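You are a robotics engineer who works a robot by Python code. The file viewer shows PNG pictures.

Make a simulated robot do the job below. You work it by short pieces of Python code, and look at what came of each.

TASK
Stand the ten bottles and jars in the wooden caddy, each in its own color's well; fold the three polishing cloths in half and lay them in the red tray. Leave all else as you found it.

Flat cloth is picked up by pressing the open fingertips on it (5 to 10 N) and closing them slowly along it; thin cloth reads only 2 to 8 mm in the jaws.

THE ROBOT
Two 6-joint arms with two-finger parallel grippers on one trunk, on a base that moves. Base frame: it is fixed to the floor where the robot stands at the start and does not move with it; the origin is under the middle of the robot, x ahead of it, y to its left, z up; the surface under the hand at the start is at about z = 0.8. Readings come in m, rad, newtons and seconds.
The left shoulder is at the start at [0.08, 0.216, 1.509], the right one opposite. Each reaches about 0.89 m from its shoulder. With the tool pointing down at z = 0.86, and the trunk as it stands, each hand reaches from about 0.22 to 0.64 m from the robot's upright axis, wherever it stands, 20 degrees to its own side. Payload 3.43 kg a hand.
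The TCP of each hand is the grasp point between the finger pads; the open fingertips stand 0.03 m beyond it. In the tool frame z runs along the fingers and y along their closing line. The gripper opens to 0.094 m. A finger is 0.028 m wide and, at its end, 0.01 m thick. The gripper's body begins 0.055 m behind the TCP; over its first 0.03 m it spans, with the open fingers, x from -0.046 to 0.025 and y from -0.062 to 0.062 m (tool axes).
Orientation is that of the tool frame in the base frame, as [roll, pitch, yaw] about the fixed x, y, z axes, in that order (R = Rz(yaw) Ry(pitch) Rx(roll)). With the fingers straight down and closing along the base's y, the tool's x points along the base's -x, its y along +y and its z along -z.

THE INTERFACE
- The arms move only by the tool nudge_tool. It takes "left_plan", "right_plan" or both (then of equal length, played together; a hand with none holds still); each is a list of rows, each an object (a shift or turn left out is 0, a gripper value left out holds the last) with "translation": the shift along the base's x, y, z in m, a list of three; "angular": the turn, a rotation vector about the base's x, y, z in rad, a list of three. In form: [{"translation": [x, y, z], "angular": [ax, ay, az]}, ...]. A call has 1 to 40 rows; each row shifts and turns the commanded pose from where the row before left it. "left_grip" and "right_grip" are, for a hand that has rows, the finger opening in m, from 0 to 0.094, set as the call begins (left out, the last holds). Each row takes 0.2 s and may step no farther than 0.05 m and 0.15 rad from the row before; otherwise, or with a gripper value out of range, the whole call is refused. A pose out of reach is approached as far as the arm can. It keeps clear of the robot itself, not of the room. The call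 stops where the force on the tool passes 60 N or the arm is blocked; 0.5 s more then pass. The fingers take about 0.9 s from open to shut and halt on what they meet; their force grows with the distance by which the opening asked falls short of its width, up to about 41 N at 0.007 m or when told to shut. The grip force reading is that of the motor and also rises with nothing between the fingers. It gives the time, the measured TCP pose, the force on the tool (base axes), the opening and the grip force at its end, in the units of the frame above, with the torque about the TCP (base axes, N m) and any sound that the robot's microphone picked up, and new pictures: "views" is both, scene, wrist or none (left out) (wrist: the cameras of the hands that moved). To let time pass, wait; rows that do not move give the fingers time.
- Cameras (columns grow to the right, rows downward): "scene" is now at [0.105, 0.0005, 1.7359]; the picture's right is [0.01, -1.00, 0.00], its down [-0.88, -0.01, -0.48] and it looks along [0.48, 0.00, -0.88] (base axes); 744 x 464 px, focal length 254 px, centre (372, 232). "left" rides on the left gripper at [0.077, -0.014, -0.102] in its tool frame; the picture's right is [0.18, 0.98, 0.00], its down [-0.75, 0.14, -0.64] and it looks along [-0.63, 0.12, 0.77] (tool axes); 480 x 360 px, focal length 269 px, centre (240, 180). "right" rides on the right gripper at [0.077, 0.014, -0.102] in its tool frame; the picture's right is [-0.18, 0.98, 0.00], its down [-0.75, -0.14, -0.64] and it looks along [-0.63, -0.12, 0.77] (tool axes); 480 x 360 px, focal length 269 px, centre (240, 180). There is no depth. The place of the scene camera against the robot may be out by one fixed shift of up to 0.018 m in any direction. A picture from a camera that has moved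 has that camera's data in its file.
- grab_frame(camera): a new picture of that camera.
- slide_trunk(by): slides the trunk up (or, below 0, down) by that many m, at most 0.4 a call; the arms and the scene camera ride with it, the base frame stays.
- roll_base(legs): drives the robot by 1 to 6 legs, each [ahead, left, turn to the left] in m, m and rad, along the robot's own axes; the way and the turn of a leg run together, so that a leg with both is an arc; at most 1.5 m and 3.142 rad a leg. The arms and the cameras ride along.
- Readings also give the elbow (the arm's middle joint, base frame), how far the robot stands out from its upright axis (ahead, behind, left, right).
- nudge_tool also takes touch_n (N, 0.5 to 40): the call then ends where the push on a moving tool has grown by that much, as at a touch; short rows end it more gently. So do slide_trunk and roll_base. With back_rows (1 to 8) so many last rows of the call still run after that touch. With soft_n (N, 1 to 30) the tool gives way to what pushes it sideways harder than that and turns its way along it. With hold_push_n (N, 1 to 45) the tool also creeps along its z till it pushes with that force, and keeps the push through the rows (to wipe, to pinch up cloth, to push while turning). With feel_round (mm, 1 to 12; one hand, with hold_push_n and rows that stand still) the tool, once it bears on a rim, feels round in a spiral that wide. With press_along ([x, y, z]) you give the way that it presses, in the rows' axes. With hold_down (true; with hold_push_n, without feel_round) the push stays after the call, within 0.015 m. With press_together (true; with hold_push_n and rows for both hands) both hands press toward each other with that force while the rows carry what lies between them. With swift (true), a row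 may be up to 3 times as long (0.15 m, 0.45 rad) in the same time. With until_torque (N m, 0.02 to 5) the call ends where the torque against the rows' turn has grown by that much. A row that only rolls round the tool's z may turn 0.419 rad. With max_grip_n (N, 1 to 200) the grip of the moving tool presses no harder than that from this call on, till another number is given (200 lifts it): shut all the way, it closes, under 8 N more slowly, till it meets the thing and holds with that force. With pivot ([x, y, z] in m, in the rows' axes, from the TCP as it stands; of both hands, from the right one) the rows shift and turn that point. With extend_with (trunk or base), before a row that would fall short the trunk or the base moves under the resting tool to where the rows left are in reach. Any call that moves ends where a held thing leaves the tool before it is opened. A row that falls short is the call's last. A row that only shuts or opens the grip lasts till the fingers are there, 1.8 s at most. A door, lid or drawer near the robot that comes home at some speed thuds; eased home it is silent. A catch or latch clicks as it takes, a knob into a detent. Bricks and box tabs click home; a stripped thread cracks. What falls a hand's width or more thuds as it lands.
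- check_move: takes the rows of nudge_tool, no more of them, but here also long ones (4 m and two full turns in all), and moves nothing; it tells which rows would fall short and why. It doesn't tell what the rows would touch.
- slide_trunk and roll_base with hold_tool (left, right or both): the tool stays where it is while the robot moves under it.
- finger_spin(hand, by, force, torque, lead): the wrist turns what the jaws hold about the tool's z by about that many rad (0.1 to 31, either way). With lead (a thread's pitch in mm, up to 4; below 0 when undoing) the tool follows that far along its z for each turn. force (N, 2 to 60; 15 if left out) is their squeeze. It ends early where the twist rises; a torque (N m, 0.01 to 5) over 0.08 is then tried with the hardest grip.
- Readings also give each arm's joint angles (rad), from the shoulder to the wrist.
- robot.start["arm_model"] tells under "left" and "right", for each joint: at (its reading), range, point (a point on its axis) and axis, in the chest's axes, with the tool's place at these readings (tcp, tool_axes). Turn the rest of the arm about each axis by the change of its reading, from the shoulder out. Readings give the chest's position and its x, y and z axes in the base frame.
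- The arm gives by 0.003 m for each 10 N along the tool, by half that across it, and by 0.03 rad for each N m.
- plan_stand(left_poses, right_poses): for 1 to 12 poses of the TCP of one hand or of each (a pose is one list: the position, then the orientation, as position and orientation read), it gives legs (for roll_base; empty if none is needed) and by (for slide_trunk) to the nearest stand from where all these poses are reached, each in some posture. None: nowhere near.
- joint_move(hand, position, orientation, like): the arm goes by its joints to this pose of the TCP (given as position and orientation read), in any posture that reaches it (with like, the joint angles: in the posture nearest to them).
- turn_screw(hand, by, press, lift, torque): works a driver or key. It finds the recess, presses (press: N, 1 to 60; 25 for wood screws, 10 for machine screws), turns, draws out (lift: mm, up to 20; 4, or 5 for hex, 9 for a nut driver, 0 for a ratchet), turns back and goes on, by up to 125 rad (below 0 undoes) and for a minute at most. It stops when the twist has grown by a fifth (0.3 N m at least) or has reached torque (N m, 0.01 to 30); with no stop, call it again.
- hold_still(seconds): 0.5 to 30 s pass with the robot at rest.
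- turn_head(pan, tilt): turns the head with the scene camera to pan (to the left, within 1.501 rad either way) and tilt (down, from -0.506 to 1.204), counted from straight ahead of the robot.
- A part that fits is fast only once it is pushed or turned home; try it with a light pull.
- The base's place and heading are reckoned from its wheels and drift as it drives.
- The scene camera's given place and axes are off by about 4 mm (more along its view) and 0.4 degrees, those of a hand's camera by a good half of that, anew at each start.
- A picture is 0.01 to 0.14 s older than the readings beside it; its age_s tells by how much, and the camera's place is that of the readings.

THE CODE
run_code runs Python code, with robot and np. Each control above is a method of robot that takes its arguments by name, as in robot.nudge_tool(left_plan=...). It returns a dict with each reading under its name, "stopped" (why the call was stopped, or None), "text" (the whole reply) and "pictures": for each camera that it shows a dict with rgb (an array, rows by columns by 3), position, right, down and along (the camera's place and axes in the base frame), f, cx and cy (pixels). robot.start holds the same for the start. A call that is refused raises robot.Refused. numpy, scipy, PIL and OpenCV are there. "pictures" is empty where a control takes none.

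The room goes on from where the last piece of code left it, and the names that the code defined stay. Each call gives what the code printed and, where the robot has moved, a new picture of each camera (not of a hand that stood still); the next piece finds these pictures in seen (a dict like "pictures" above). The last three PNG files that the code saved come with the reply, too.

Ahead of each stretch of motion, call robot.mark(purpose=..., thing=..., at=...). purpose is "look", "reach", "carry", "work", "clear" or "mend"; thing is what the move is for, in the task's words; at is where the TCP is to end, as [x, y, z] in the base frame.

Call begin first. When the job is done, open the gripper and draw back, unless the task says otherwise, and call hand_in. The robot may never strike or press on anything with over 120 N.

Request:
begin()

```text
The code runs in /workdir/runs/start0.
time_s: 0.0
left_position: [0.5469, 0.3373, 1.06]
left_orientation: [-3.142, -0.002, 3.142]
left_force: [0.0, 0.0, 0.0]
left_torque: [0.0, 0.0, 0.0]
left_gripper_width: 0.094
left_grasp_force: 0.1
left_joint angles: [0.255, 0.391, 0.0, 1.541, 0.0, -1.932, -0.255]
left_elbow: [0.247, 0.259, 1.188]
right_position: [0.4874, -0.2132, 1.051]
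right_orientation: [-3.142, -0.002, 3.142]
right_force: [0.0, 0.0, 0.0]
right_torque: [0.0, 0.0, 0.0]
right_gripper_width: 0.094
right_grasp_force: 0.1
right_joint angles: [-0.005, 0.185, 0.0, 1.812, 0.0, -1.997, 0.007]
right_elbow: [0.183, -0.215, 1.159]
trunk travel left (down, up): [-0.84, 0.0]
robot x, y, heading: [-0.0034, -0.0026, 0.001]
stands out: [0.59, 0.33, 0.4, 0.3]
chest position: [0.0004, -0.0, 1.5084]
chest axes: [[1.0, 0.0, -0.0002], [0.0, 1.0, 0.0], [0.0002, 0.0, 1.0]]
head pan, tilt: [0.007, 1.066]
at 0 s; pictures: scene, right, left
```

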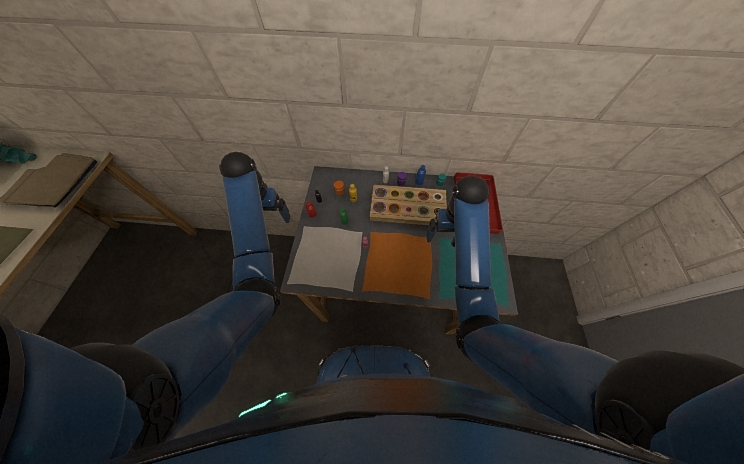

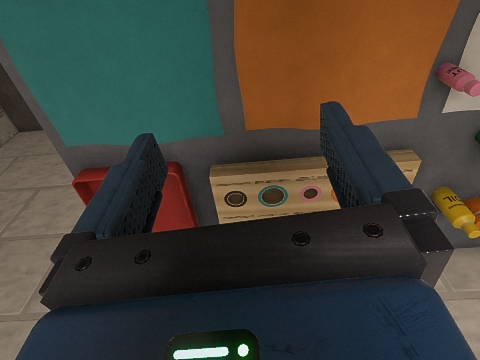

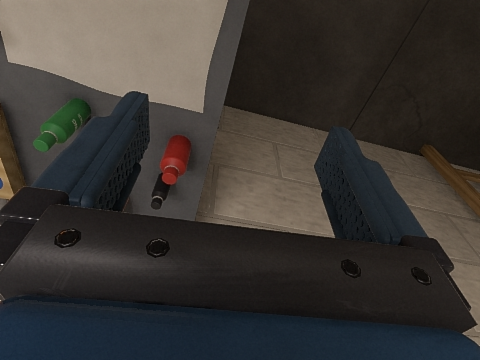

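```python
from PIL import Image
import json
print(robot.start.keys())
P=robot.start['pictures']
for k,v in P.items():
    print(k,{a:b for a,b in v.items() if a!='rgb'})
print(json.dumps(robot.start['arm_model'],default=str))
def up(pic,box,s,name):
    im=Image.fromarray(np.asarray(pic['rgb']).astype(np.uint8)).crop(box)
    im=im.resize((im.width*s,im.height*s),Image.BICUBIC); im.save(name)
up(P['scene'],(270,150,530,330),5,'s.png')
up(P['right'],(0,0,480,360),2,'r.png')
up(P['left'],(0,0,480,360),2,'l.png')
```

```text
dict_keys(['stopped', 'text', 'time_s', 'left_position', 'left_orientation', 'left_force', 'left_torque', 'left_gripper_width', 'left_grasp_force', 'left_joint angles', 'left_elbow', 'right_position', 'right_orientation', 'right_force', 'right_torque', 'right_gripper_width', 'right_grasp_force', 'right_joint angles', 'right_elbow', 'trunk travel left (down, up)', 'robot x, y, heading', 'stands out', 'chest position', 'chest axes', 'head pan, tilt', 'pictures', 'arm_model'])
scene {'position': array([1.0500e-01, 5.0000e-04, 1.7359e+00]), 'right': array([ 0.0066, -1.    ,  0.    ]), 'down': array([-0.8759, -0.0058, -0.4824]), 'along': array([ 0.4824,  0.0031, -0.876 ]), 'f': 254.3, 'cx': 372.0, 'cy': 232.0, 'age_s': 0.039}
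right {'position': array([ 0.4103, -0.1996,  1.1535]), 'right': array([1.846e-01, 9.828e-01, 6.000e-04]), 'down': array([ 0.7535, -0.1419,  0.6419]), 'along': array([ 0.631 , -0.1181, -0.7667]), 'f': 269.0, 'cx': 240.0, 'cy': 180.0, 'age_s': 0.018}
left {'position': array([0.4707, 0.3227, 1.1635]), 'right': array([-1.841e-01,  9.829e-01,  8.000e-04]), 'down': array([0.7532, 0.1406, 0.6425]), 'along': array([ 0.6314,  0.1189, -0.7663]), 'f': 269.0, 'cx': 240.0, 'cy': 180.0, 'age_s': 0.032}
{"left": {"at": [0.25499, 0.39078, 0.0, 1.54147, -0.00017, -1.93295, -0.25482], "range": [[-1.8675, 1.8675], [-1.15192, 2.16421], [0.0, 0.0], [0.03491, 2.56563], [-2.86234, 2.86234], [-2.00713, 2.00713], [-3.00197, 3.00197]], "point": [[0.0796, 0.2156, 0.1021], [0.0796, 0.2156, 0.0002], [0.1198, 0.226, -0.1003], [0.2464, 0.259, -0.3207], [0.3511, 0.2863, -0.3194], [0.5465, 0.3372, -0.243], [0.5465, 0.3372, -0.313]], "axis": [[-0.0002, 0.0, 1.0], [0.2522, -0.9677, 0.0], [0.0, 0.0, 0.0], [0.2522, -0.9677, 0.0], [-0.9051, -0.2359, -0.3539], [0.2522, -0.9677, -0.0001], [0.0004, 0.0, 1.0]], "slides": [false, false, false, false, false, false, false], "tcp": [0.5464, 0.3372, -0.448], "tool_axes": [[-1.0, -0.0001, 0.0004], [-0.0001, 1.0, 0.0], [-0.0004, 0.0, -1.0]]}, "right": {"at": [-0.00593, 0.18431, 0.0, 1.81148, 0.00017, -1.99683, 0.00628], "range": [[-1.8675, 1.8675], [-1.15192, 2.16421], [0.0, 0.0], [0.03491, 2.56563], [-2.86234, 2.86234], [-2.00713, 2.00713], [-3.00197, 3.00197]], "point": [[0.0796, -0.2157, 0.1021], [0.0796, -0.2157, 0.0002], [0.0996, -0.2155, -0.1067], [0.1825, -0.2151, -0.3493], [0.2904, -0.2144, -0.3411], [0.4871, -0.2132, -0.252], [0.487, -0.2132, -0.322]], "axis": [[0.0002, 0.0, -1.0], [0.0059, -1.0, 0.0], [0.0, 0.0, 0.0], [0.0059, -1.0, 0.0], [0.9109, 0.0054, 0.4126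], [0.006, -1.0, -0.0001], [-0.0008, 0.0001, -1.0]], "slides": [false, false, false, false, false, false, false], "tcp": [0.4869, -0.2132, -0.457], "tool_axes": [[-1.0, 0.0003, 0.0008], [0.0003, 1.0, 0.0001], [-0.0008, 0.0001, -1.0]]}}
at 0 s; pictures: s.png, r.png, l.png
```

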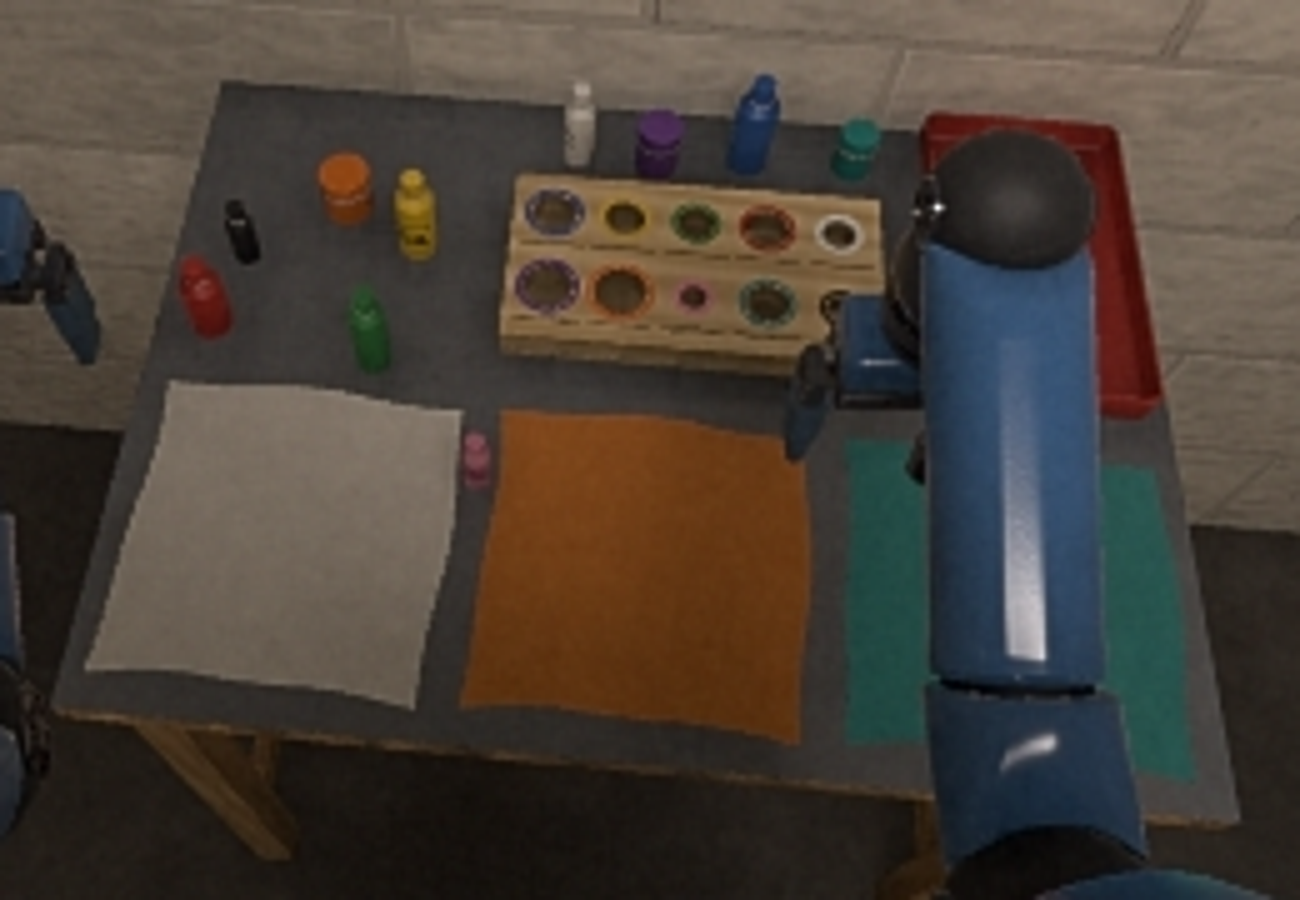

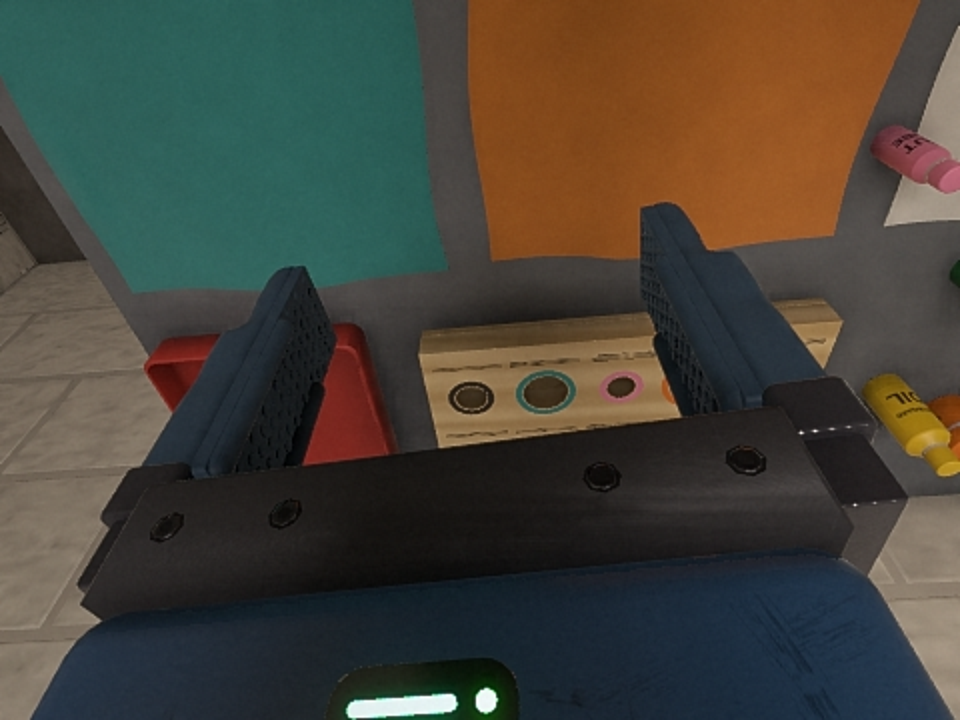

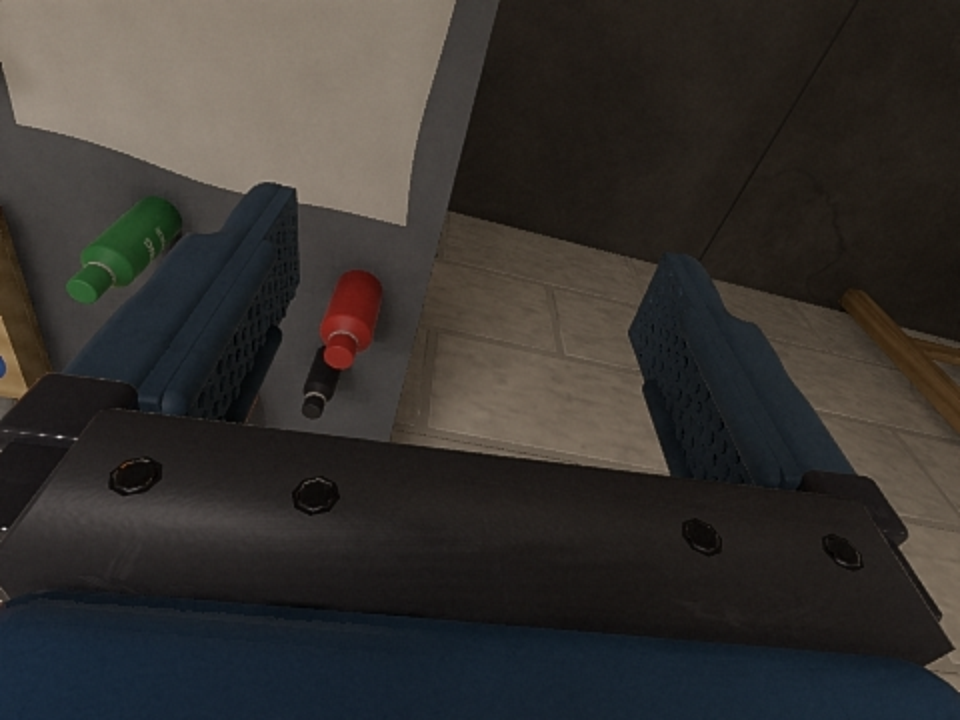

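```python
import cv2
from scipy.spatial.transform import Rotation as Rot
from scipy.optimize import least_squares
np.set_printoptions(precision=4,suppress=True,linewidth=160)
def avg(cam,n=6):
    ims=[];p=None
    for i in range(n):
        r=robot.grab_frame(camera=cam); p=dict(r['pictures'][cam]); ims.append(np.asarray(p['rgb']).astype(float))
    p['rgb']=np.mean(ims,0); p['sd']=np.std(ims,0).mean()
    return p
def ray(p,u,v):
    d=np.array(p['along'])+np.array(p['right'])*(u-p['cx'])/p['f']+np.array(p['down'])*(v-p['cy'])/p['f']
    return np.array(p['position']),d/np.linalg.norm(d)
def onz(p,u,v,z):
    o,d=ray(p,u,v); return o+d*(z-o[2])/d[2]
def proj(p,X):
    X=np.asarray(X,float)-np.array(p['position']); z=X@np.array(p['along'])
    return np.stack([p['cx']+p['f']*(X@np.array(p['right']))/z,p['cy']+p['f']*(X@np.array(p['down']))/z],-1)
def tri(obs):
    A=np.zeros((3,3));b=np.zeros(3)
    for p,u,v in obs:
        o,d=ray(p,u,v);M=np.eye(3)-np.outer(d,d);A+=M;b+=M@o
    X=np.linalg.solve(A,b)
    return X,[np.round(proj(p,X)-[u,v],1) for p,u,v in obs]
def zoom(p,box,s,name,gain=1.0,grid=None,marks=None):
    a=np.clip(np.asarray(p['rgb']).astype(float)*gain,0,255).astype(np.uint8)
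    im=Image.fromarray(a).crop(box); im=im.resize((im.width*s,im.height*s),Image.BICUBIC)
    a=np.array(im)
    if grid:
        for u in range((box[0]//grid+1)*grid,box[2],grid):
            x=int((u-box[0])*s); cv2.line(a,(x,0),(x,8),(255,255,0),1); cv2.putText(a,str(u),(x-12,20),0,0.4,(255,255,0),1)
        for v in range((box[1]//grid+1)*grid,box[3],grid):
            y=int((v-box[1])*s); cv2.line(a,(0,y),(8,y),(255,255,0),1); cv2.putText(a,str(v),(10,y+4),0,0.4,(255,255,0),1)
    if marks is not None:
        for m in marks:
            cv2.circle(a,(int(round((m[0]-box[0])*s)),int(round((m[1]-box[1])*s))),1,(0,255,255),-1)
    Image.fromarray(a).save(name)
S0=avg('scene');R0=avg('right');L0=avg('left')
print(S0['sd'],R0['sd'],L0['sd'])
zoom(S0,(290,155,400,255),10,'s1.png',1.5,10)
zoom(S0,(360,155,510,255),8,'s2.png',1.5,10)
zoom(R0,(180,0,480,260),4,'r.png',1.3,20)
```

```text
1.1762704617981172 3.2378484429501797 2.3582297666809713
at 0 s; pictures: s1.png, s2.png, r.png
```

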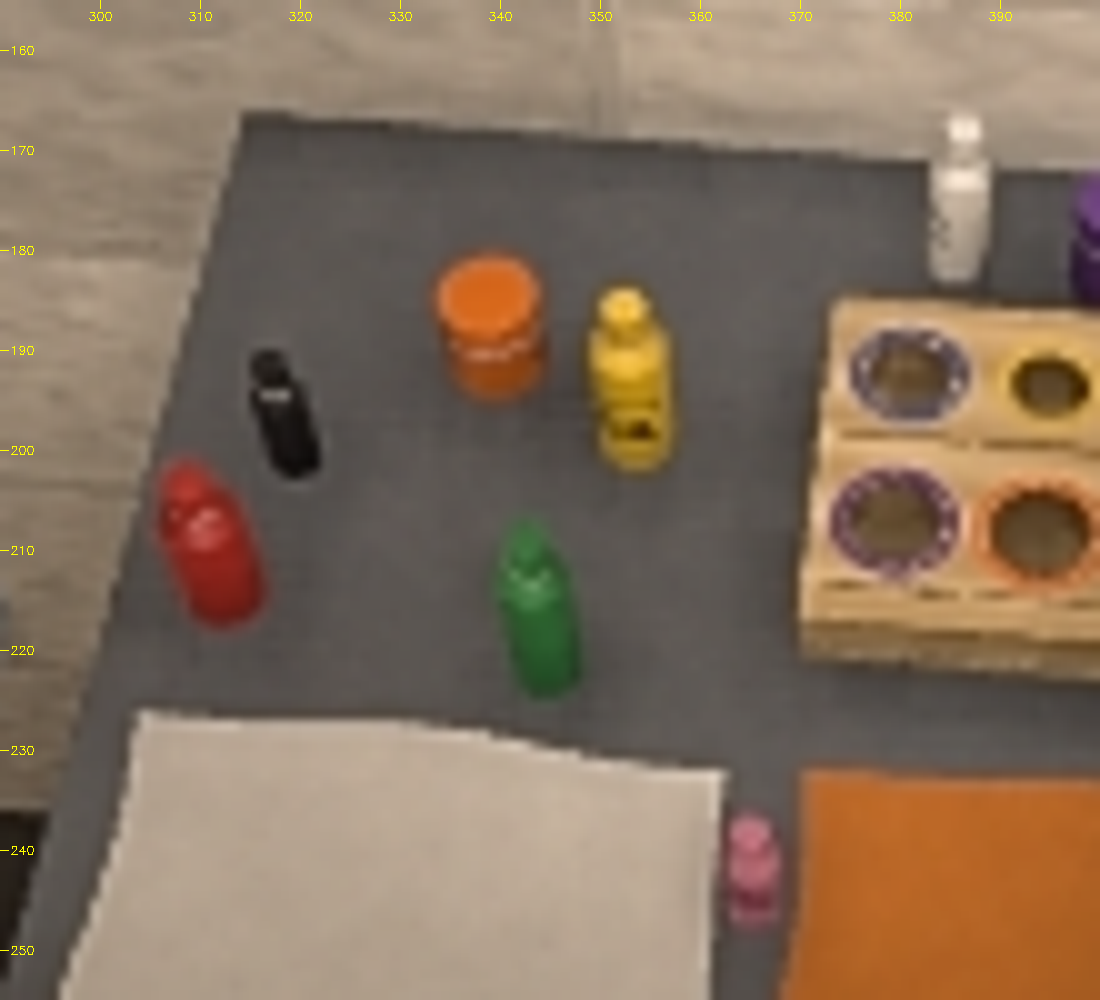

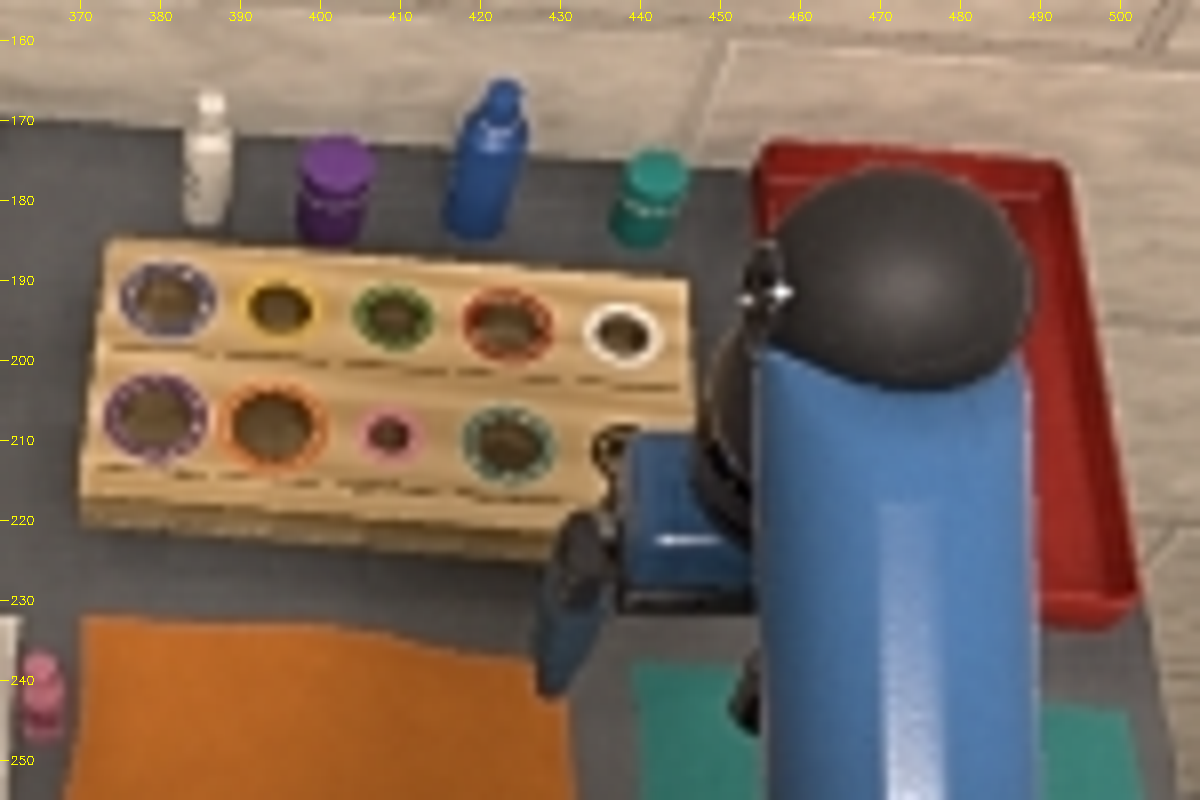

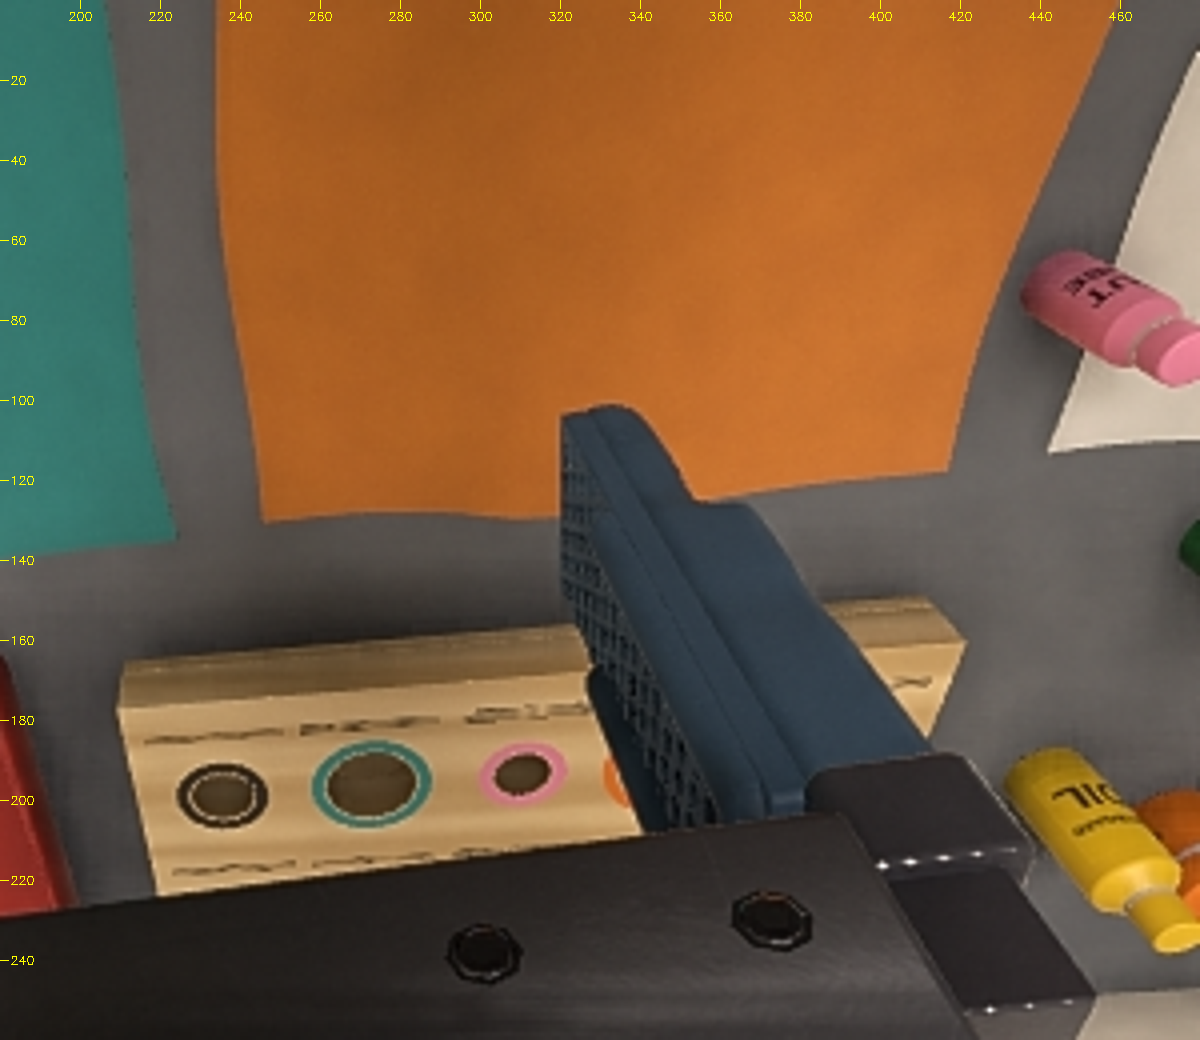

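```python
print('wFR',tri([(S0,362.6,232.2),(R0,441.8,113),(L0,8,62)]))
print('wFR',tri([(R0,441.8,113),(L0,8,62)]))
print('oFL',tri([(S0,370.2,232),(R0,417,117.5)]))
print('wFL',tri([(S0,303.8,226),(L0,203,112.5)]))
print('tFL',tri([(S0,439,237.8),(R0,223.7,135)]))
print('cadNL',tri([(S0,370,216.8),(R0,421.5,160.3)]))
print('pinkw',tri([(S0,408.6,209.5),(R0,310.6,193.3)]))
print('tealw',tri([(S0,423.4,210.5),(R0,272.9,196)]))
print('yellow top',tri([(S0,352.4,185.6),(R0,474,233)]))
print('pink top',tri([(S0,365,238.2),(R0,475,89)]))
print('red top',tri([(S0,308.3,203),(L0,169.5,178)]))
print('green top',tri([(S0,342.5,209),(L0,41.5,144)]))
print('black top',tri([(S0,316.6,191.5),(L0,156.3,204)]))
for n,(u,v) in dict(tabFL=(314.3,166.3),tabNL=(280.5,291.5),tabNR=(517.8,314),wNL=(287.3,283.5),wNR=(353,291.8),oNL=(362.5,291),oNR=(429.8,298.6),tNL=(439.2,298.5),tNR=(509,305.8),tFR=(501,244),wFL=(303.8,226),wFR=(362.6,232.2),oFL=(370.2,232),tFL=(439,237.8)).items():
    print(n,onz(S0,u,v,0.8))
for n,(p,u,v) in dict(wFR=(R0,441.8,113),wFR2=(L0,8,62),wFL=(L0,203,112.5),oFL=(R0,417,117.5),oFR=(R0,245.5,130.3),tFL=(R0,223.7,135),tFR=(R0,65.5,146)).items(): print(n,onz(p,u,v,0.8))
zoom(L0,(0,40,240,220),5,'l.png',1.5,20)
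```

```text
wFR (array([0.6276, 0.0467, 0.7991]), [array([-0.7, -1.6]), array([-2.1, -2.9]), array([-1.9, -2.5])])
wFR (array([0.6305, 0.0492, 0.8012]), [array([ 0.1, -0.7]), array([-0.1,  0.7])])
oFL (array([0.6213, 0.0107, 0.8092]), [array([ 0.2, -1.3]), array([ 0.3, -3.9])])
wFL (array([0.6636, 0.3016, 0.7765]), [array([ 0.1, -0.5]), array([ 0.4, -1.3])])
tFL (array([ 0.5279, -0.2361,  0.9367]), [array([ 0.4, -1.2]), array([ 0.6, -4.8])])
cadNL (array([0.672 , 0.0114, 0.8442]), [array([ 0.3, -0.8]), array([ 0.6, -2.6])])
pinkw (array([ 0.6931, -0.1468,  0.863 ]), [array([ 0.1, -0.1]), array([ 0.2, -0.3])])
tealw (array([ 0.6786, -0.203 ,  0.8752]), [array([-0.2,  0.3]), array([-0.6,  0.8])])
yellow top (array([0.7903, 0.0871, 0.8947]), [array([ 0., -0.]), array([ 0.1, -0.1])])
pink top (array([0.5627, 0.0303, 0.8647]), [array([ 0.1, -1.2]), array([ 0.2, -4.6])])
red top (array([0.7199, 0.2695, 0.8728]), [array([-0.2, -0.9]), array([-0.3, -2.7])])
green top (array([0.6801, 0.1229, 0.8893]), [array([-0.1, -1. ]), array([-0.1, -3.3])])
black top (array([0.7916, 0.2466, 0.8574]), [array([-0.4, -0.8]), array([-0.6, -2.4])])
tabFL [0.9859 0.2888 0.8   ]
tabNL [0.3654 0.3427 0.8   ]
tabNR [ 0.2899 -0.5186  0.8   ]
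wNL [0.3961 0.3225 0.8   ]
wNR [0.366  0.0728 0.8   ]
oNL [0.3692 0.0376 0.8   ]
oNR [ 0.3426 -0.2102  0.8   ]
tNL [ 0.3432 -0.2448  0.8   ]
tNR [ 0.3185 -0.4945  0.8   ]
tFR [ 0.5678 -0.5248  0.8   ]
wFL [0.6476 0.2943 0.8   ]
wFR [0.6192 0.0433 0.8   ]
oFL [0.6203 0.0114 0.8   ]
tFL [ 0.5947 -0.2744  0.8   ]
wFR [0.6324 0.0502 0.8   ]
wFR2 [0.63   0.0487 0.8   ]
wFL [0.654  0.3025 0.8   ]
oFL [0.6333 0.0172 0.8   ]
oFR [ 0.6082 -0.2283  0.8   ]
tFL [ 0.61   -0.2618  0.8   ]
tFR [ 0.5837 -0.507   0.8   ]
at 0 s; pictures: l.png
```

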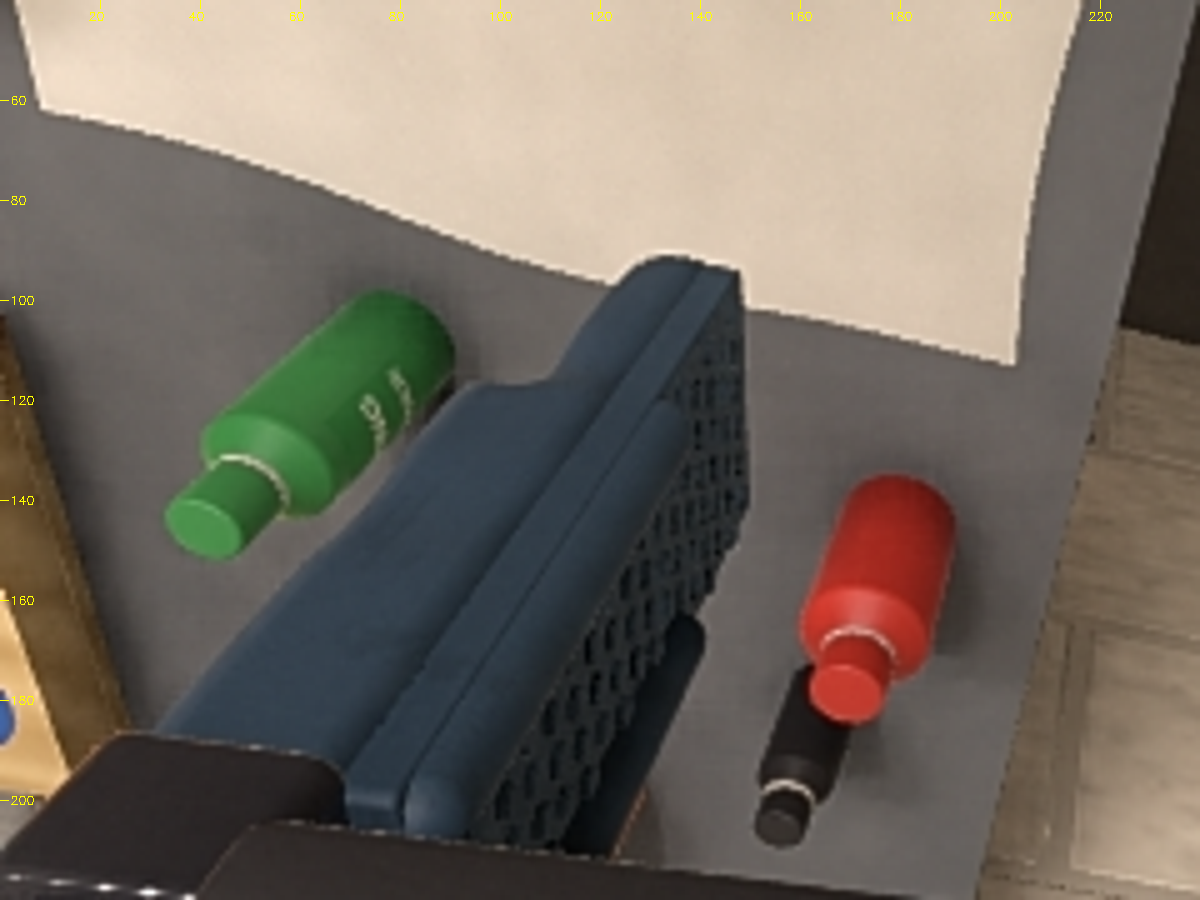

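```python
p=dict(S0); p['rgb']=255*(S0['rgb']/255)**0.5
zoom(p,(260,260,540,400),5,'s1.png',1.0,20)
for n,(u,v,z) in dict(legL=(326,321,0),legR=(449,334,0),wall1=(200,229,0),wall2=(540,257,0),basef=(375,346,0.3),basef0=(375,346,0.1),baseL=(319,372,0.3),baseR=(430,372,0.3)).items(): print(n,onz(S0,u,v,z))
print(robot.plan_stand(right_poses=[[0.87,-0.3,0.87,-3.142,0,3.142],[0.87,-0.12,0.87,-3.142,0,3.142],[0.70,-0.2,0.95,-3.142,0,3.142]]))
```

```text
legL [0.3952 0.3028 0.    ]
legR [ 0.321  -0.4897  0.    ]
wall1 [ 1.0789  1.3559 -0.    ]
wall2 [ 0.8582 -1.2366  0.    ]
basef [ 0.2231 -0.0144  0.3   ]
basef0 [ 0.2395 -0.0164  0.1   ]
baseL [0.1035 0.2625 0.3   ]
baseR [ 0.1071 -0.2865  0.3   ]
{'stopped': None, 'text': 'legs: [[0.15, -0.075, 0.0], [0.0, 0.0, 0.524]]\nby: -0.1', 'legs': [[0.15, -0.075, 0.0], [0.0, 0.0, 0.524]], 'by': -0.1, 'pictures': {}}
at 0 s; pictures: scene, s1.png
```

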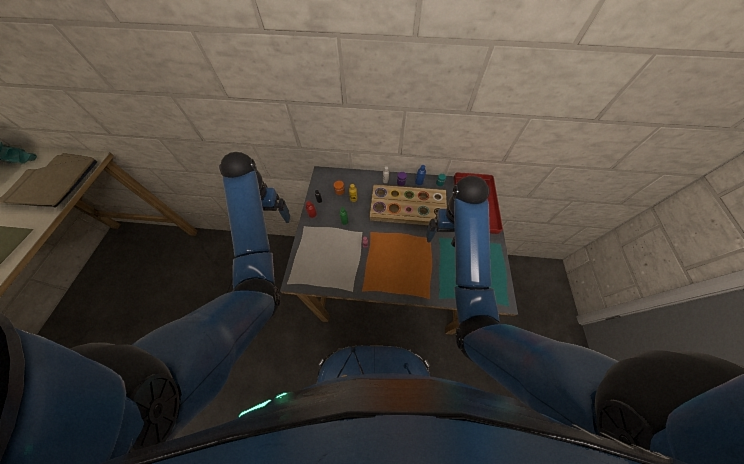

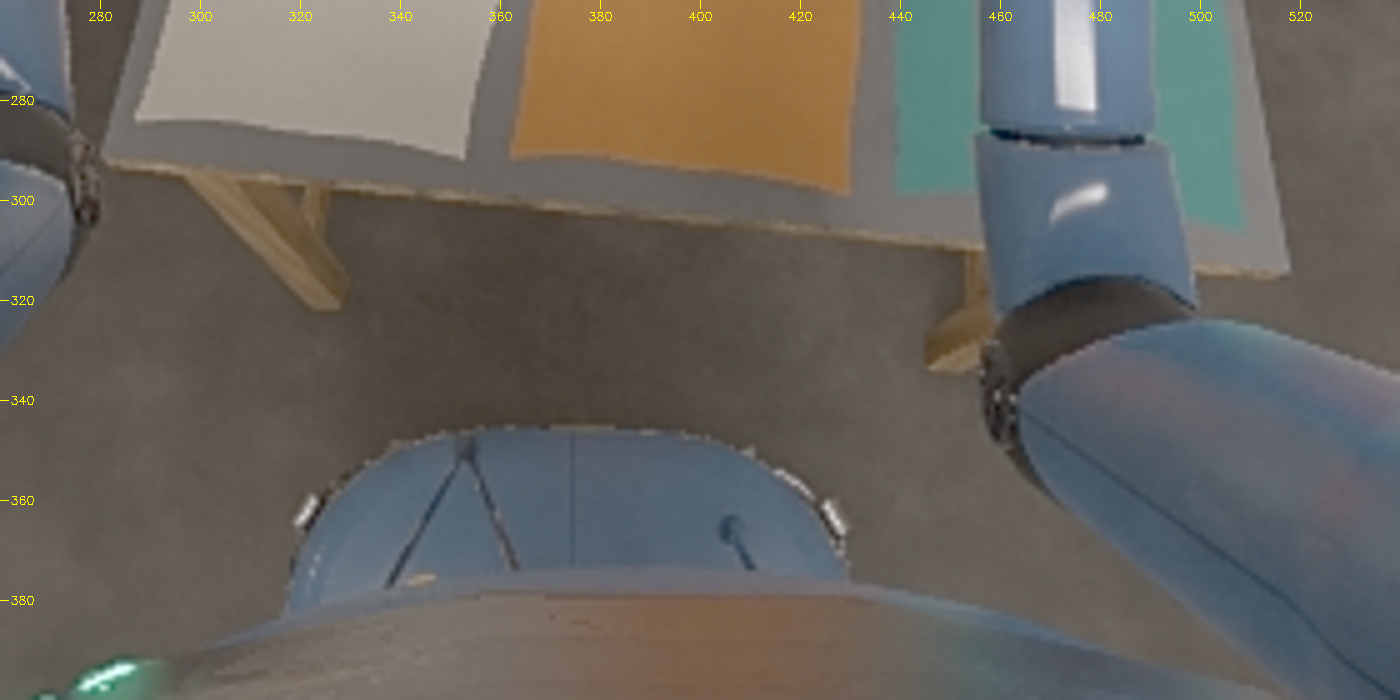

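```python
robot.mark(purpose="reach",thing="bottles and jars",at=[0.65,-0.327,1.051])
r=robot.roll_base(legs=[[0.185,-0.068,-0.088]])
print(r['text'])
ST=r
S1=avg('scene');R1=avg('right');L1=avg('left')
zoom(S1,(250,180,520,380),5,'s1.png',1.5,20)
zoom(R1,(0,0,480,260),3,'r.png',1.3,20)
zoom(L1,(0,0,480,260),3,'l.png',1.3,20)
```

```text
time_s: 2.5
left_position: [0.7516, 0.2154, 1.0607]
left_orientation: [3.142, 0.0, 3.053]
left_force: [-0.1, -0.9, -0.4]
left_torque: [-0.02, 0.11, -0.23]
left_gripper_width: 0.094
left_grasp_force: 0.1
left_joint angles: [0.255, 0.391, 0.0, 1.541, 0.0, -1.934, -0.255]
left_elbow: [0.447, 0.164, 1.188]
right_position: [0.6429, -0.3275, 1.052]
right_orientation: [-3.142, 0.0, 3.051]
right_force: [0.3, -0.5, 0.4]
right_torque: [0.13, 0.09, -0.11]
right_gripper_width: 0.094
right_grasp_force: 0.0
right_joint angles: [-0.007, 0.185, 0.0, 1.812, 0.0, -1.998, 0.007]
right_elbow: [0.341, -0.303, 1.159]
trunk travel left (down, up): [-0.84, 0.0]
robot x, y, heading: [0.1799, -0.0716, -0.093]
stands out: [0.59, 0.36, 0.4, 0.37]
chest position: [0.1763, -0.0713, 1.5084]
chest axes: [[0.996, -0.0896, 0.0012], [0.0896, 0.996, -0.0006], [-0.0012, 0.0008, 1.0]]
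head pan, tilt: [0.007, 1.066]
at 3 s; pictures: scene, right, left, s1.png, r.png, l.png
```

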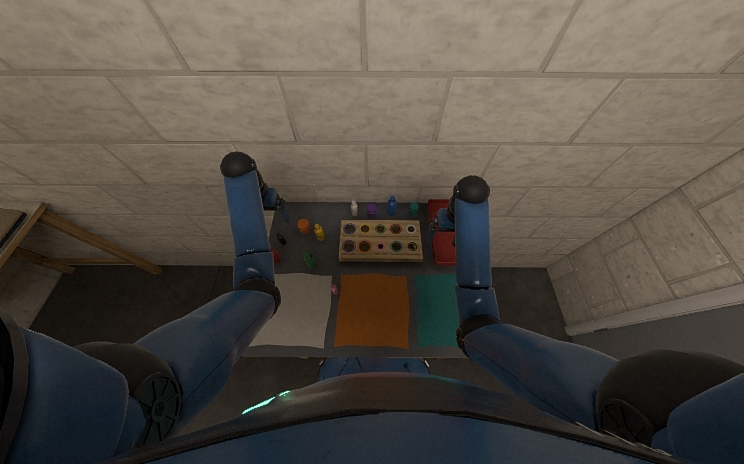

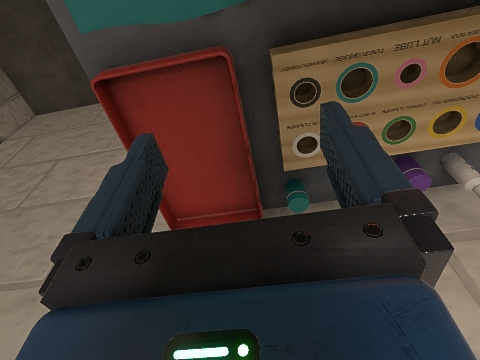

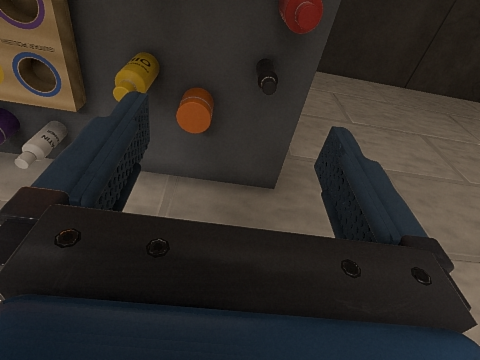

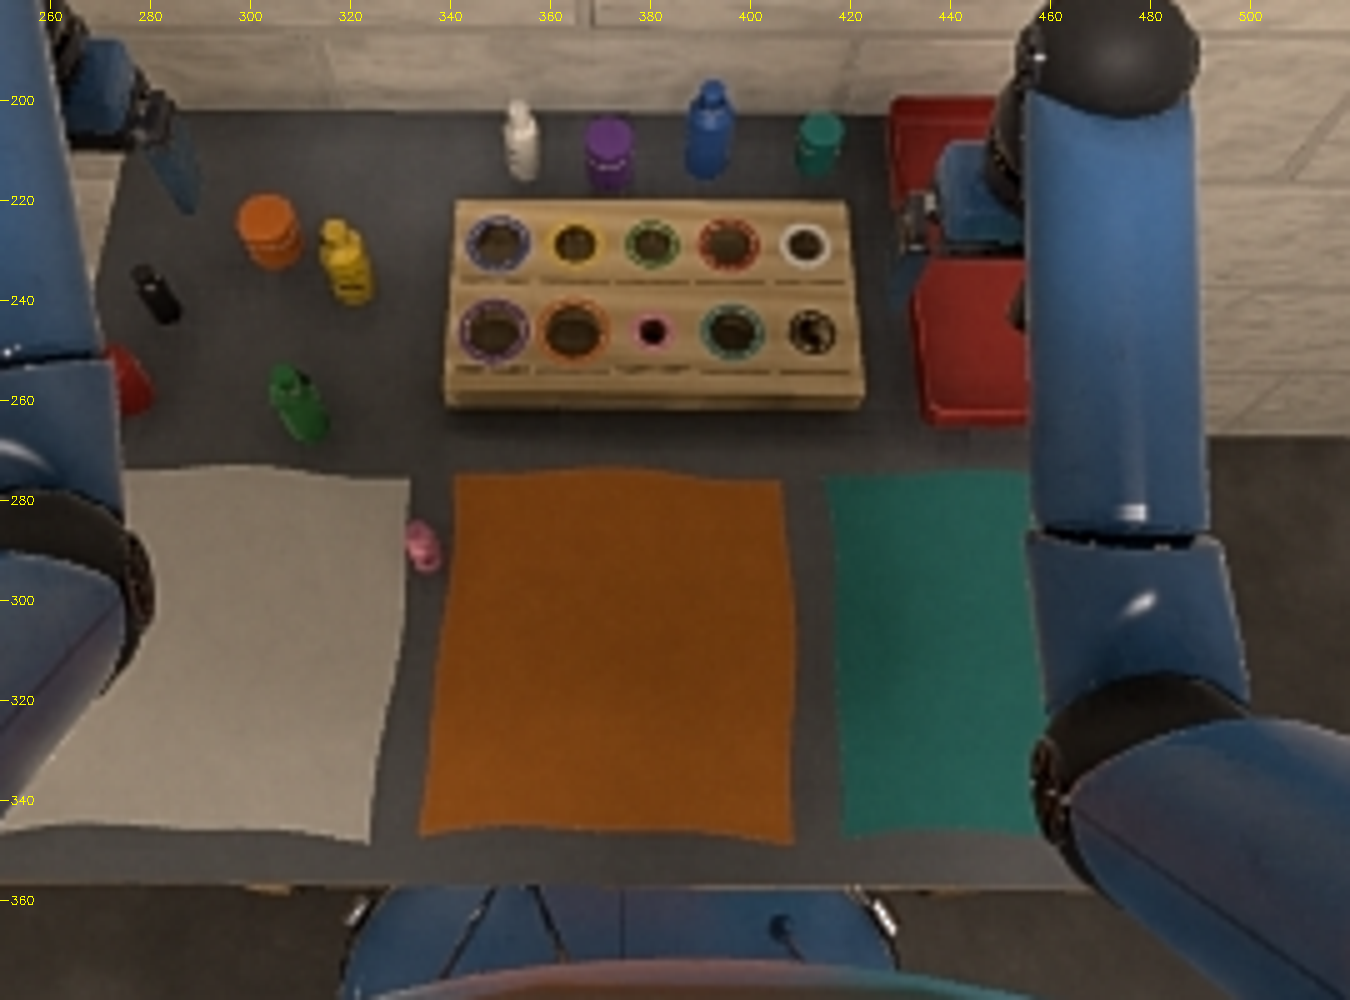

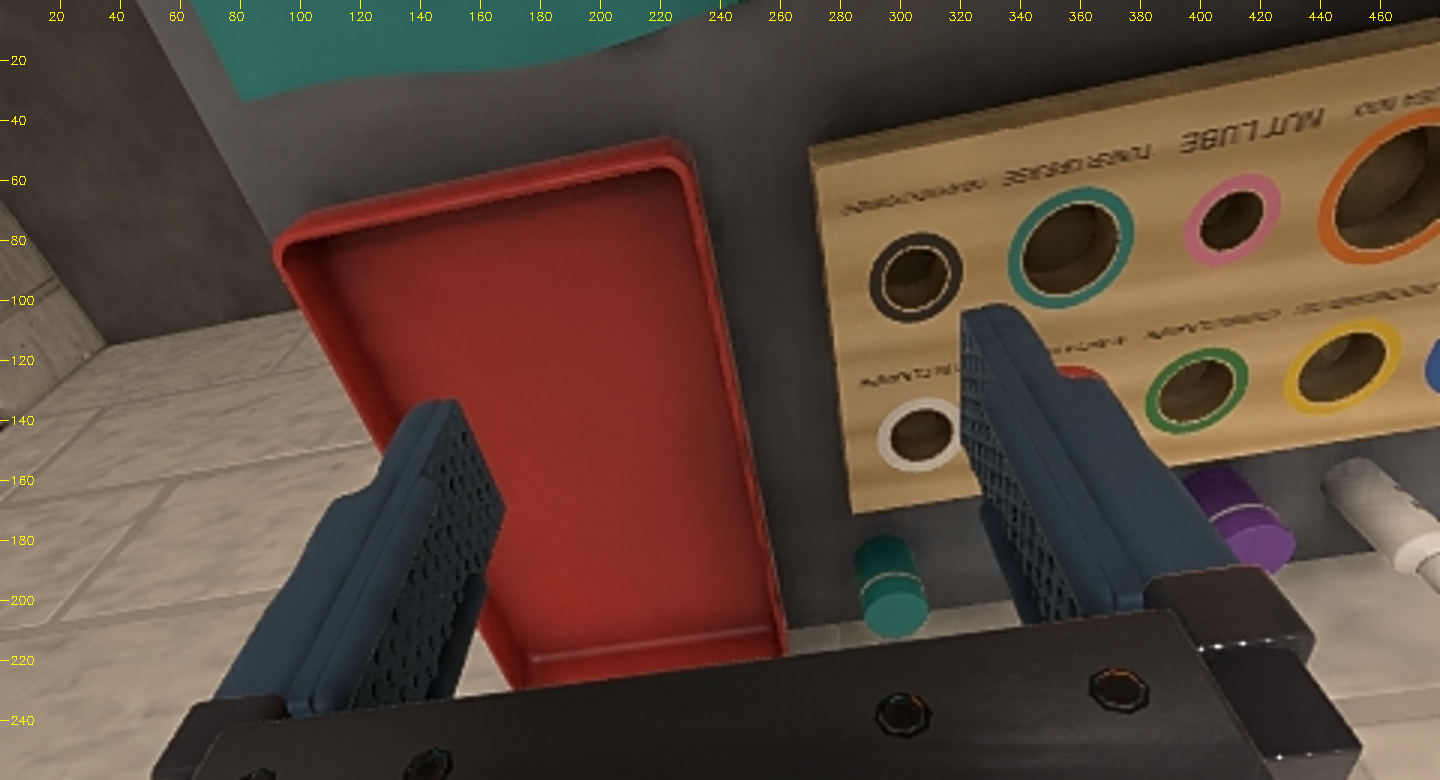

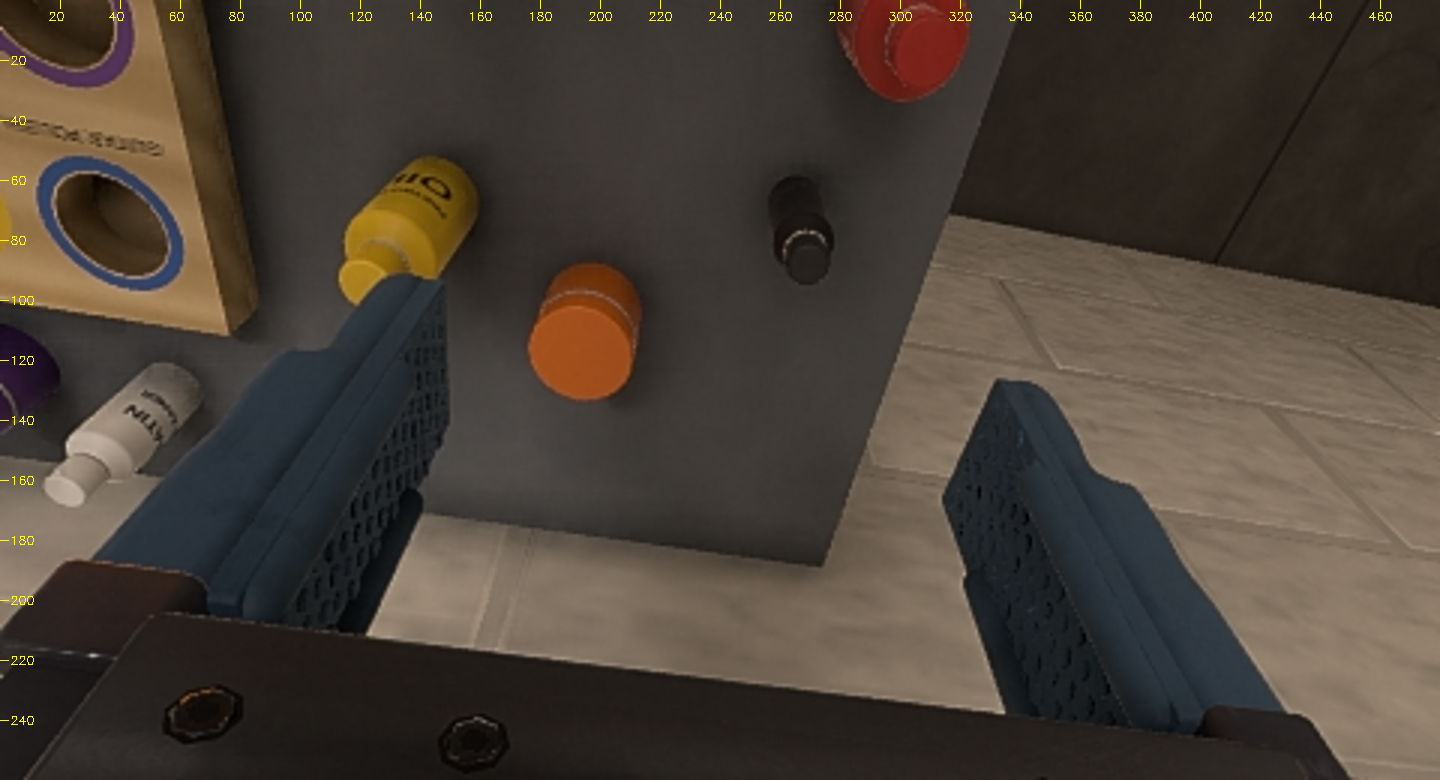

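```python
zoom(R1,(260,20,480,220),6,'r.png',1.5,10)
zoom(L1,(0,0,230,180),6,'l.png',1.5,10)
zoom(S1,(270,190,440,300),8,'s1.png',1.8,10)
```

```text
at 3 s; pictures: r.png, l.png, s1.png
```

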